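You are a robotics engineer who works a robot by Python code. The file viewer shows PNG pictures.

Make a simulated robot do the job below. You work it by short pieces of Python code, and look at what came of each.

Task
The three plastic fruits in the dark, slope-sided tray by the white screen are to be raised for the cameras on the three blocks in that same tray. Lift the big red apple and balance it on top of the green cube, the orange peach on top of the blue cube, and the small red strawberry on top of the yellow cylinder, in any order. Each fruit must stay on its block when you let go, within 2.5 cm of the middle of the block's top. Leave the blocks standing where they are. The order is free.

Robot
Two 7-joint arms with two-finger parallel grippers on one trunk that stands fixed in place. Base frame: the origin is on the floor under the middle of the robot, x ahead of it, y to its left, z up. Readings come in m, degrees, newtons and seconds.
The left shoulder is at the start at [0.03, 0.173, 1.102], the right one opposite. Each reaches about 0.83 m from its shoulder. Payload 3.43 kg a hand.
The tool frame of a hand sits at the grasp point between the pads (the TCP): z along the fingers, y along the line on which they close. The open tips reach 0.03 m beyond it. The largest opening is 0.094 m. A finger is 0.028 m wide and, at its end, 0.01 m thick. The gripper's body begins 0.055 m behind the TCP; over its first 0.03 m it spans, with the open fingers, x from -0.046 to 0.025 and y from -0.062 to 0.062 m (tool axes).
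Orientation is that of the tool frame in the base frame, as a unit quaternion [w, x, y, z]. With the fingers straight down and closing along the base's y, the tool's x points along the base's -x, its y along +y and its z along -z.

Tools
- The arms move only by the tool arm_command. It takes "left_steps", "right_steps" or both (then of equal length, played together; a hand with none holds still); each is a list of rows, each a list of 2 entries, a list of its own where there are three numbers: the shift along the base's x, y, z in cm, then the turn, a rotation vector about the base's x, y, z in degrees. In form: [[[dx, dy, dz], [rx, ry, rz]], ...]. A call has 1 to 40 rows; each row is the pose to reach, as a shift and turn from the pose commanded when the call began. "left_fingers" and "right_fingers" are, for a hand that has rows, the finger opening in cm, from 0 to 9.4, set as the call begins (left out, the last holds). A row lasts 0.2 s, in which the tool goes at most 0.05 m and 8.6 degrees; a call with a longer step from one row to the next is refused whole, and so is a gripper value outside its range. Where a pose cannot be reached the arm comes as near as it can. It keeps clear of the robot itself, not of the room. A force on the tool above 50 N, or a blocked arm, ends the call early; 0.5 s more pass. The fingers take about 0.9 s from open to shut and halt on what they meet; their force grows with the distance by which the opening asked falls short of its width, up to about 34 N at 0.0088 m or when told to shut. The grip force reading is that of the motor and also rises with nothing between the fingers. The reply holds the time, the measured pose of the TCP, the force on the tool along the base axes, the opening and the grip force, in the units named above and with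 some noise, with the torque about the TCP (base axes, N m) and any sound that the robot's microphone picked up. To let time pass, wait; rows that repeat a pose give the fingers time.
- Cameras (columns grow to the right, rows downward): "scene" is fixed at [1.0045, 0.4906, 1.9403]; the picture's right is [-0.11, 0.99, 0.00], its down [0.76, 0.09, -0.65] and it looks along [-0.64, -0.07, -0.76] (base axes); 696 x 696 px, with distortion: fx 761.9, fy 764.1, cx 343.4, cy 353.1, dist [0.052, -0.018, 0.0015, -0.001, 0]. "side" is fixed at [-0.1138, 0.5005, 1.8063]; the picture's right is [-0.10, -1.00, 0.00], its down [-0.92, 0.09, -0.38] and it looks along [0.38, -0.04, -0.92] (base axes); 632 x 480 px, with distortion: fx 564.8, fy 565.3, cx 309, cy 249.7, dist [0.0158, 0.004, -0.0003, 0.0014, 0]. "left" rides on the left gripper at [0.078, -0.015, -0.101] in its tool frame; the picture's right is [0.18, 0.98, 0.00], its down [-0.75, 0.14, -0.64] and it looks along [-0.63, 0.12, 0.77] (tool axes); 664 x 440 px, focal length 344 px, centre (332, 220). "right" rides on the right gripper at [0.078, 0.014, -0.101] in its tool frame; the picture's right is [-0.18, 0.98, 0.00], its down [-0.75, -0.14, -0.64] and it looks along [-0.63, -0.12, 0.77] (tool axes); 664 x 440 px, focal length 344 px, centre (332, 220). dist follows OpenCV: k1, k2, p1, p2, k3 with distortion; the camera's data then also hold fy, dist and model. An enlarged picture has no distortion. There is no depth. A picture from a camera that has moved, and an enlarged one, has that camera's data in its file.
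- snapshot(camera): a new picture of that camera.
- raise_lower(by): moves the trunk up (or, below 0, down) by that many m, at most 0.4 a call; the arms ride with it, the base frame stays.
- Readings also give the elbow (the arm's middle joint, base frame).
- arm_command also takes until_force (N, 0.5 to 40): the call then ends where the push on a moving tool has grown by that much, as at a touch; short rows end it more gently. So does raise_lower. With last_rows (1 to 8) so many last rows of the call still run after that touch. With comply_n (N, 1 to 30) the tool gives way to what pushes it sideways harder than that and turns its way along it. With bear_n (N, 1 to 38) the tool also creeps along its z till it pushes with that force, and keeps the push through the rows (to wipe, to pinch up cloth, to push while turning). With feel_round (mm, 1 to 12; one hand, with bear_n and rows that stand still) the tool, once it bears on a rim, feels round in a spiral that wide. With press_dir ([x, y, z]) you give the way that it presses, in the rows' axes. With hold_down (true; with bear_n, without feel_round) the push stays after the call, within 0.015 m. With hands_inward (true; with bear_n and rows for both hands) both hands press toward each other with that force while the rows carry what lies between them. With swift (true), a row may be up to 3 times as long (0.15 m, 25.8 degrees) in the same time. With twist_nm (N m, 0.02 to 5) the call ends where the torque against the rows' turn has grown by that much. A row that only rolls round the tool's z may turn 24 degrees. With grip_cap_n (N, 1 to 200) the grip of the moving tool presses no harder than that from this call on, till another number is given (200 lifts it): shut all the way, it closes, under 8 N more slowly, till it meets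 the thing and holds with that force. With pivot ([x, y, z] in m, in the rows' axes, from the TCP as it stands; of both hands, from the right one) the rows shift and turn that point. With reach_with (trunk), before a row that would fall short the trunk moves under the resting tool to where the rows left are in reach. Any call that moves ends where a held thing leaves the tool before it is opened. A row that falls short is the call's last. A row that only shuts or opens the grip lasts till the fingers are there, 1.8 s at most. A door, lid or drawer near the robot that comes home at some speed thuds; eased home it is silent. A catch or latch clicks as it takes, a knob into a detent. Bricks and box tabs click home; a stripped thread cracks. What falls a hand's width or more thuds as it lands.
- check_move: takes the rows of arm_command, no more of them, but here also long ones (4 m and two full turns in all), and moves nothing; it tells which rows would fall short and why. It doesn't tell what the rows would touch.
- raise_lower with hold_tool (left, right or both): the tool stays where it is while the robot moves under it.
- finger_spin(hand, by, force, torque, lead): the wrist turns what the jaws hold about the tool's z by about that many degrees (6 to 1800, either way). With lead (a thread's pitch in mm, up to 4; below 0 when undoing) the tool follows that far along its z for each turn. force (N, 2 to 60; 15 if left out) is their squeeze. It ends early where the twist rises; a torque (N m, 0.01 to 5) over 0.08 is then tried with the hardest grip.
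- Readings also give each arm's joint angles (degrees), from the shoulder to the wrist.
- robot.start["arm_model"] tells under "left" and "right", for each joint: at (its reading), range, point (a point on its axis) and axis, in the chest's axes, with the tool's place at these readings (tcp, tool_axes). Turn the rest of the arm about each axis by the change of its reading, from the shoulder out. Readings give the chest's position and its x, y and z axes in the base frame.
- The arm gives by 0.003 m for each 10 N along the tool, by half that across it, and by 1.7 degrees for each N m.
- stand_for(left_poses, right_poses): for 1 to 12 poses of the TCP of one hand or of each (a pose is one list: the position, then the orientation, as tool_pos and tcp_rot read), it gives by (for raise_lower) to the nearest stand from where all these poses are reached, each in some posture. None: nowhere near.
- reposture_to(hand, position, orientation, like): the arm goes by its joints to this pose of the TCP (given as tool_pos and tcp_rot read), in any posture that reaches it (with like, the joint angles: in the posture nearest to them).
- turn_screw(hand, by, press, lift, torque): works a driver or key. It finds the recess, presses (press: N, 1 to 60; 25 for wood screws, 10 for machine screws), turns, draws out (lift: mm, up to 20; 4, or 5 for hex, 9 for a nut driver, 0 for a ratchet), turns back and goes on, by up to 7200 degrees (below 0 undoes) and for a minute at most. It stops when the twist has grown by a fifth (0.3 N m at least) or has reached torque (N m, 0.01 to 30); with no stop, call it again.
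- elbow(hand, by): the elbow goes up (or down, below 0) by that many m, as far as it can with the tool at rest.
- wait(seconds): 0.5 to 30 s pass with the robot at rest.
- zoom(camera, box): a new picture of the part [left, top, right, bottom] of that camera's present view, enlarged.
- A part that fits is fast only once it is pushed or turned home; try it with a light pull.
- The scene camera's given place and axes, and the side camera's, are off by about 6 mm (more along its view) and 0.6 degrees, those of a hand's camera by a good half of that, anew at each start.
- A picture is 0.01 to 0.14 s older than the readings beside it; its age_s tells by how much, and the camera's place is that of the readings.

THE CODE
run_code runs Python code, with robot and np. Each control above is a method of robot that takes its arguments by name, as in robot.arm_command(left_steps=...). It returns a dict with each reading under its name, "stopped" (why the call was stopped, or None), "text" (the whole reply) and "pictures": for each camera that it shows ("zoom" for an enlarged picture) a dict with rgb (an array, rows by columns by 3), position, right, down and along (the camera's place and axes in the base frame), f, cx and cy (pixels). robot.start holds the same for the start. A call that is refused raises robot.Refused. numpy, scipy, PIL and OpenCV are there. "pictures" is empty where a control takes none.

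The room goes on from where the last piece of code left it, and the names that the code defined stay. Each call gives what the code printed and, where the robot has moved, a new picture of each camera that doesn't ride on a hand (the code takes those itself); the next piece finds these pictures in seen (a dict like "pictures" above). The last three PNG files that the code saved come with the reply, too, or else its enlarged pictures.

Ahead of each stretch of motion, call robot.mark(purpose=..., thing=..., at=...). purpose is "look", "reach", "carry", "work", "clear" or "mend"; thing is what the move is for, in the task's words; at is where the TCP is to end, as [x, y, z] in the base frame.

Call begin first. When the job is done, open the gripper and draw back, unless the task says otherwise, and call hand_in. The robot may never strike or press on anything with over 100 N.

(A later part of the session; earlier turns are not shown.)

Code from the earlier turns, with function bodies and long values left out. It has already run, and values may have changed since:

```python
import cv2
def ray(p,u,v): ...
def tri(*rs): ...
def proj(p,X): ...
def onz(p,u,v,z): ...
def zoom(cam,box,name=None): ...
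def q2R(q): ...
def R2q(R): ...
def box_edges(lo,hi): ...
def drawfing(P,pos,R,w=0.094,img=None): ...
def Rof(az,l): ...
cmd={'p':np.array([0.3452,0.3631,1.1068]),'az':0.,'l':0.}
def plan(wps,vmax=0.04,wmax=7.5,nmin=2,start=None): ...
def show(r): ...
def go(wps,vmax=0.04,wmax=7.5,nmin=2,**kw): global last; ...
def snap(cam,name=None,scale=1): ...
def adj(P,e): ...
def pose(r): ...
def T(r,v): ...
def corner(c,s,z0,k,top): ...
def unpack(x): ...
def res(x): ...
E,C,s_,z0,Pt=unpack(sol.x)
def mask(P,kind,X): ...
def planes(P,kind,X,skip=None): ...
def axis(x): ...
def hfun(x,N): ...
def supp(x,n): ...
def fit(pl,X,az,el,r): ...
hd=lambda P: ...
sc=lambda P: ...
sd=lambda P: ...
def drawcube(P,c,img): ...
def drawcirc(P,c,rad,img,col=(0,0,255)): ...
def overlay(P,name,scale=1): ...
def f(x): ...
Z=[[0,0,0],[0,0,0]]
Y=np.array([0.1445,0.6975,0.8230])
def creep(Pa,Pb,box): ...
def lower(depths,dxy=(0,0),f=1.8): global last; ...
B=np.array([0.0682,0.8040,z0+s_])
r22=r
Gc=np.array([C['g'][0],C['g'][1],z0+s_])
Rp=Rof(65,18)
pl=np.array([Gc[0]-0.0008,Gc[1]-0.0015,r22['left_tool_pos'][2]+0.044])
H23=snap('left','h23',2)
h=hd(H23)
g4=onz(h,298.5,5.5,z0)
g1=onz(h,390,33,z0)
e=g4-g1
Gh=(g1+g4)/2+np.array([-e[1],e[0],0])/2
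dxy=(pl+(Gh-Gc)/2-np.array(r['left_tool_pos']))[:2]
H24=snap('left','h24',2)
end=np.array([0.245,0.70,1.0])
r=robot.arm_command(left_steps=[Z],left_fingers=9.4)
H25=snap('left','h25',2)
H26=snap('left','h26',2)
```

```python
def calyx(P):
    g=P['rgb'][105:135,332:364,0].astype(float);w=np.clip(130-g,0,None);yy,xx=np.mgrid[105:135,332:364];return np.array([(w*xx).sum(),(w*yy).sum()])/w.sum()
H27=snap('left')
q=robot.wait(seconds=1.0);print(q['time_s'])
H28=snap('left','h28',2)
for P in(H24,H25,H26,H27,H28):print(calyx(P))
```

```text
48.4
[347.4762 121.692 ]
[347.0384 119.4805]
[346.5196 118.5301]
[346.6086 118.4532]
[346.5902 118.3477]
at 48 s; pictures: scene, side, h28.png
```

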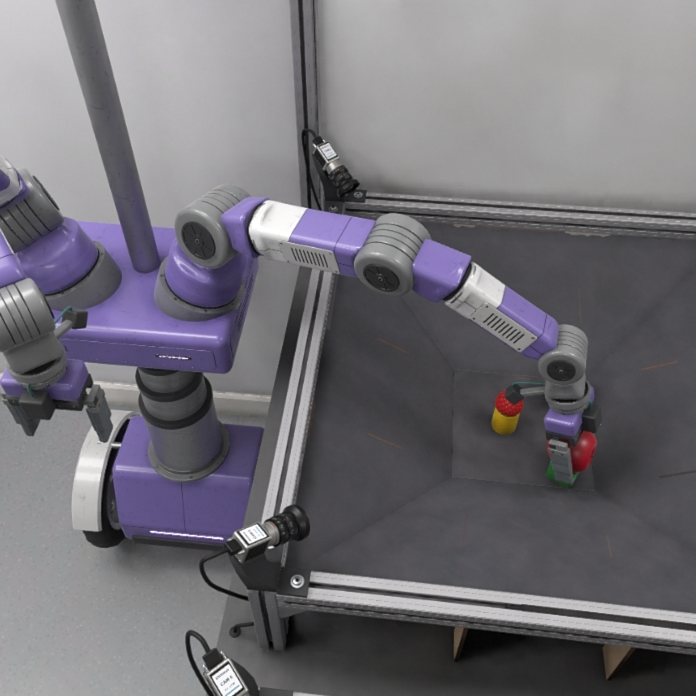

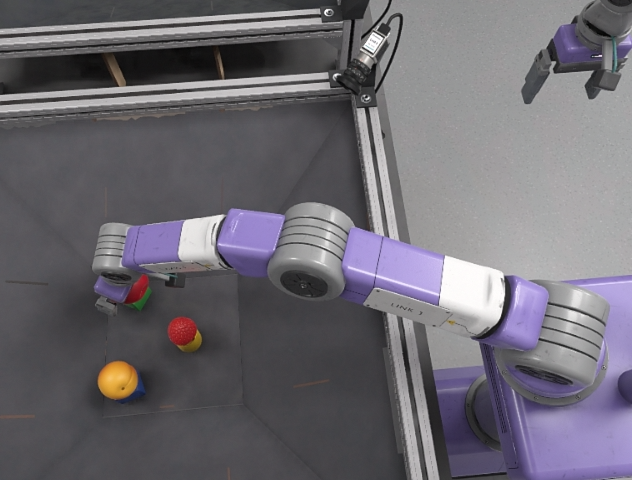

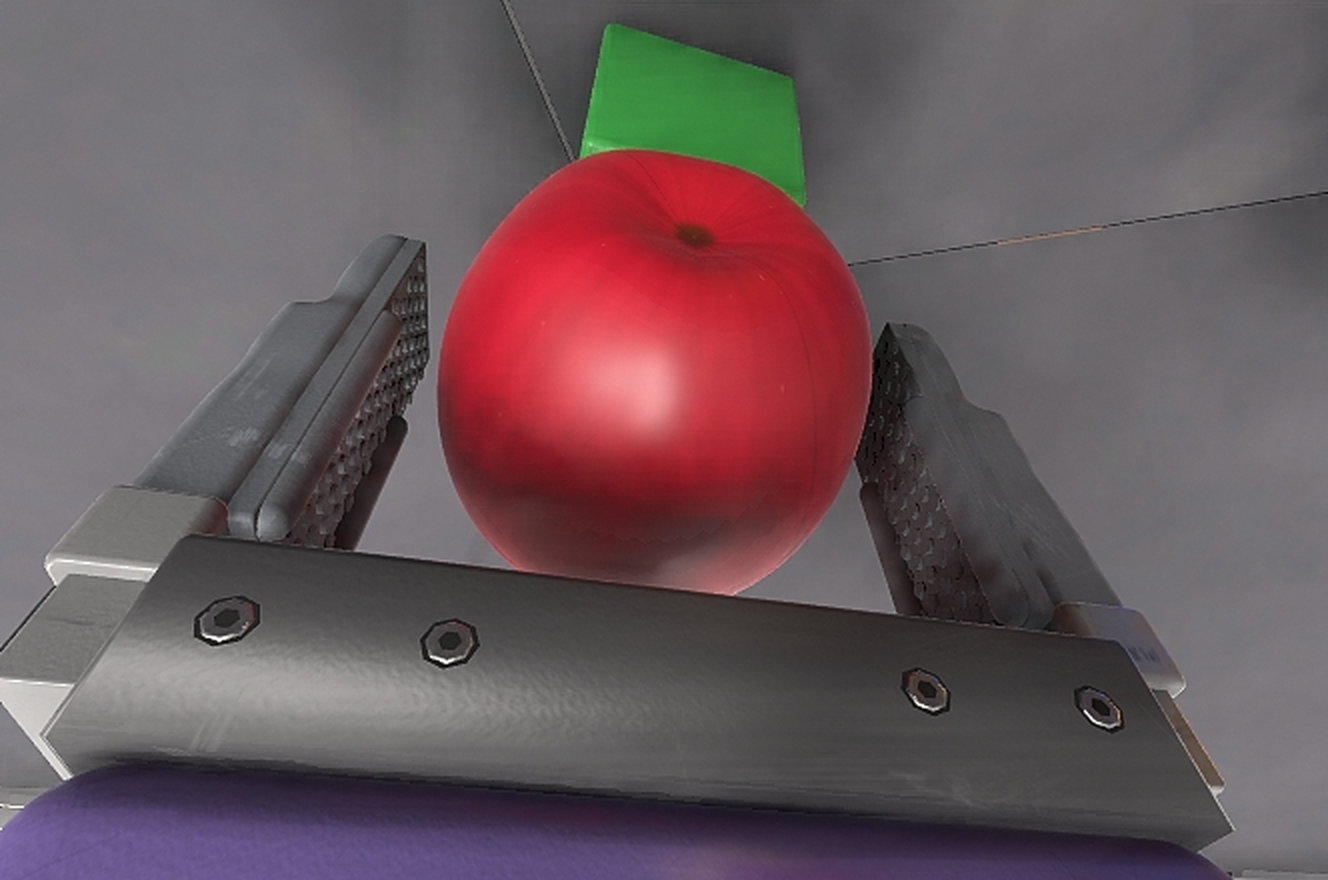

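```python
end=np.array([0.25,0.62,1.03])
robot.mark(purpose='clear',thing='big red apple',at=list(map(float,end)))
r=go([(cmd['p']-0.04*Rp[:,2],65,18),(cmd['p']-0.085*Rp[:,2],65,18),(end,65,12)],vmax=0.03)
F1=zoom('scene',[450,335,620,505],'f1');F2=zoom('side',[75,245,245,415],'f2');F3=snap('left','f3',2)
def cen(P,kind,X):
    c=mask(P,kind,X);m=cv2.moments(cv2.convexHull(c.astype(np.float32)));return ray(P,m['m10']/m['m00'],m['m01']/m['m00'])
for n,k,top,h in(('apple','red',Gc,0.037),('peach','or',B,0.031),('strawberry','red',Y,0.017)):
    X=top+[0,0,h];c,e=tri(cen(sc(F1),k,X),cen(sd(F2),k,X));print(n,'offset from block top (mm)',np.round((c-top)*1000,1),np.round(e,4))
```

```text
stopped None t 51.1 pos [0.2494, 0.6198, 1.031] az 64.8 lean 12.0 roll 0.1 F [-0.7, 0.5, 0.2] w 0.094 gf 0.1 J [34.6, 12.7, -29.4, 94.7, -4.9, 44.5, 4.8] el [0.1023, 0.3462, 1.3674] chest [-0.0, 0.0007, 1.1014]
apple offset from block top (mm) [ 0.8 -2.2 38.3] [0.0006 0.0006]
peach offset from block top (mm) [ 1.4  0.  32.2] [0.0002 0.0002]
strawberry offset from block top (mm) [ 1.3 -0.2 17.3] [0. 0.]
at 51 s; pictures: scene, side, f1.png, f2.png, f3.png
```

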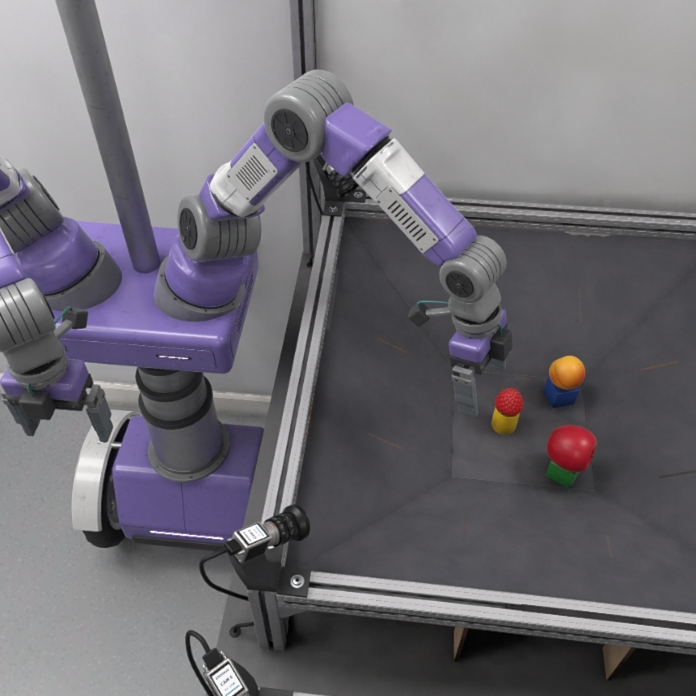

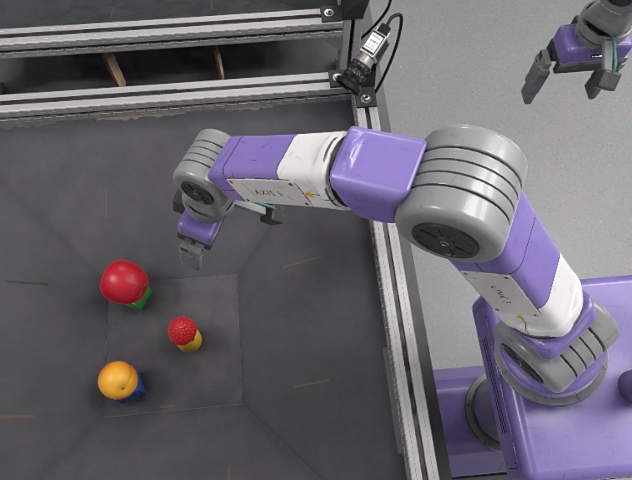

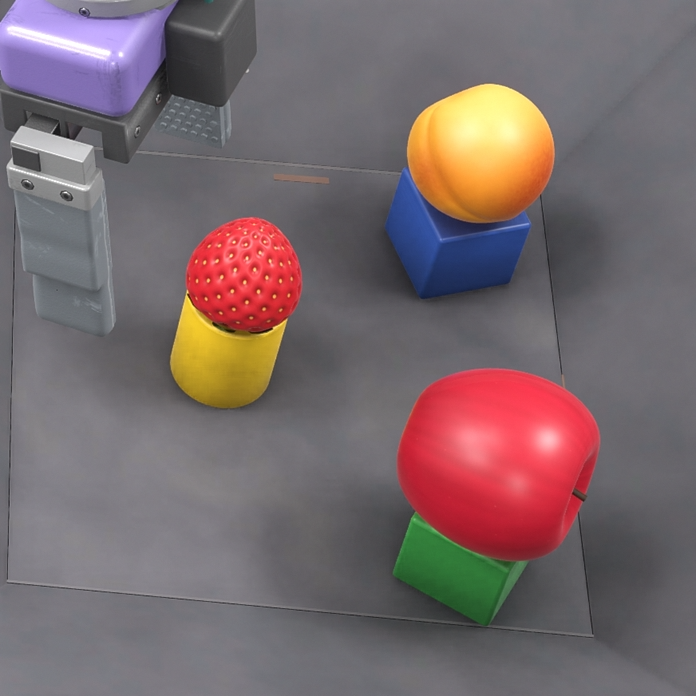

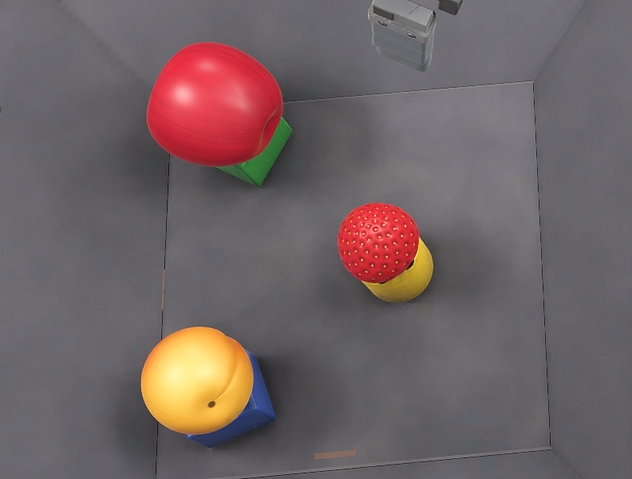

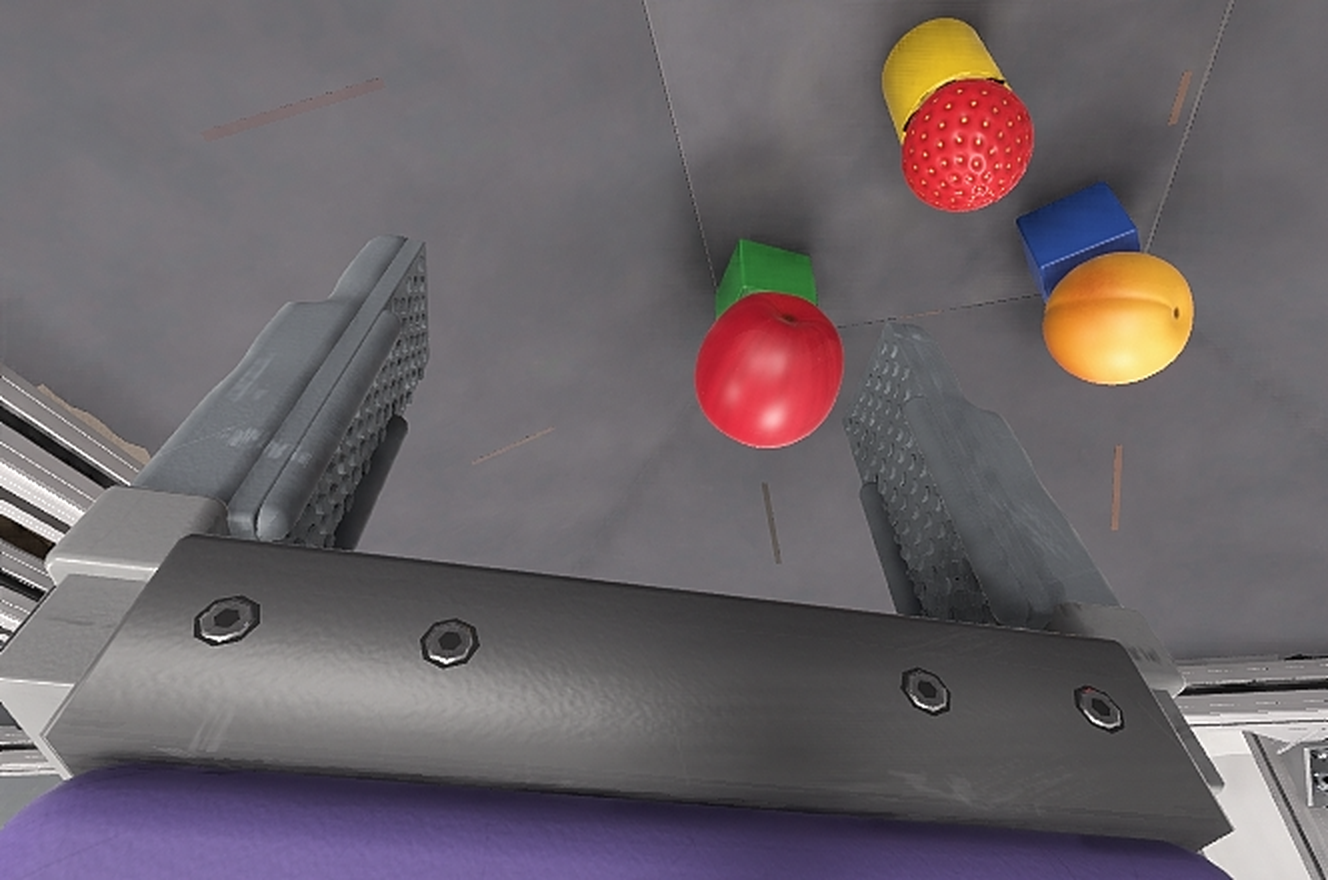

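Request:
hand_in()

```text
Handed in.
```

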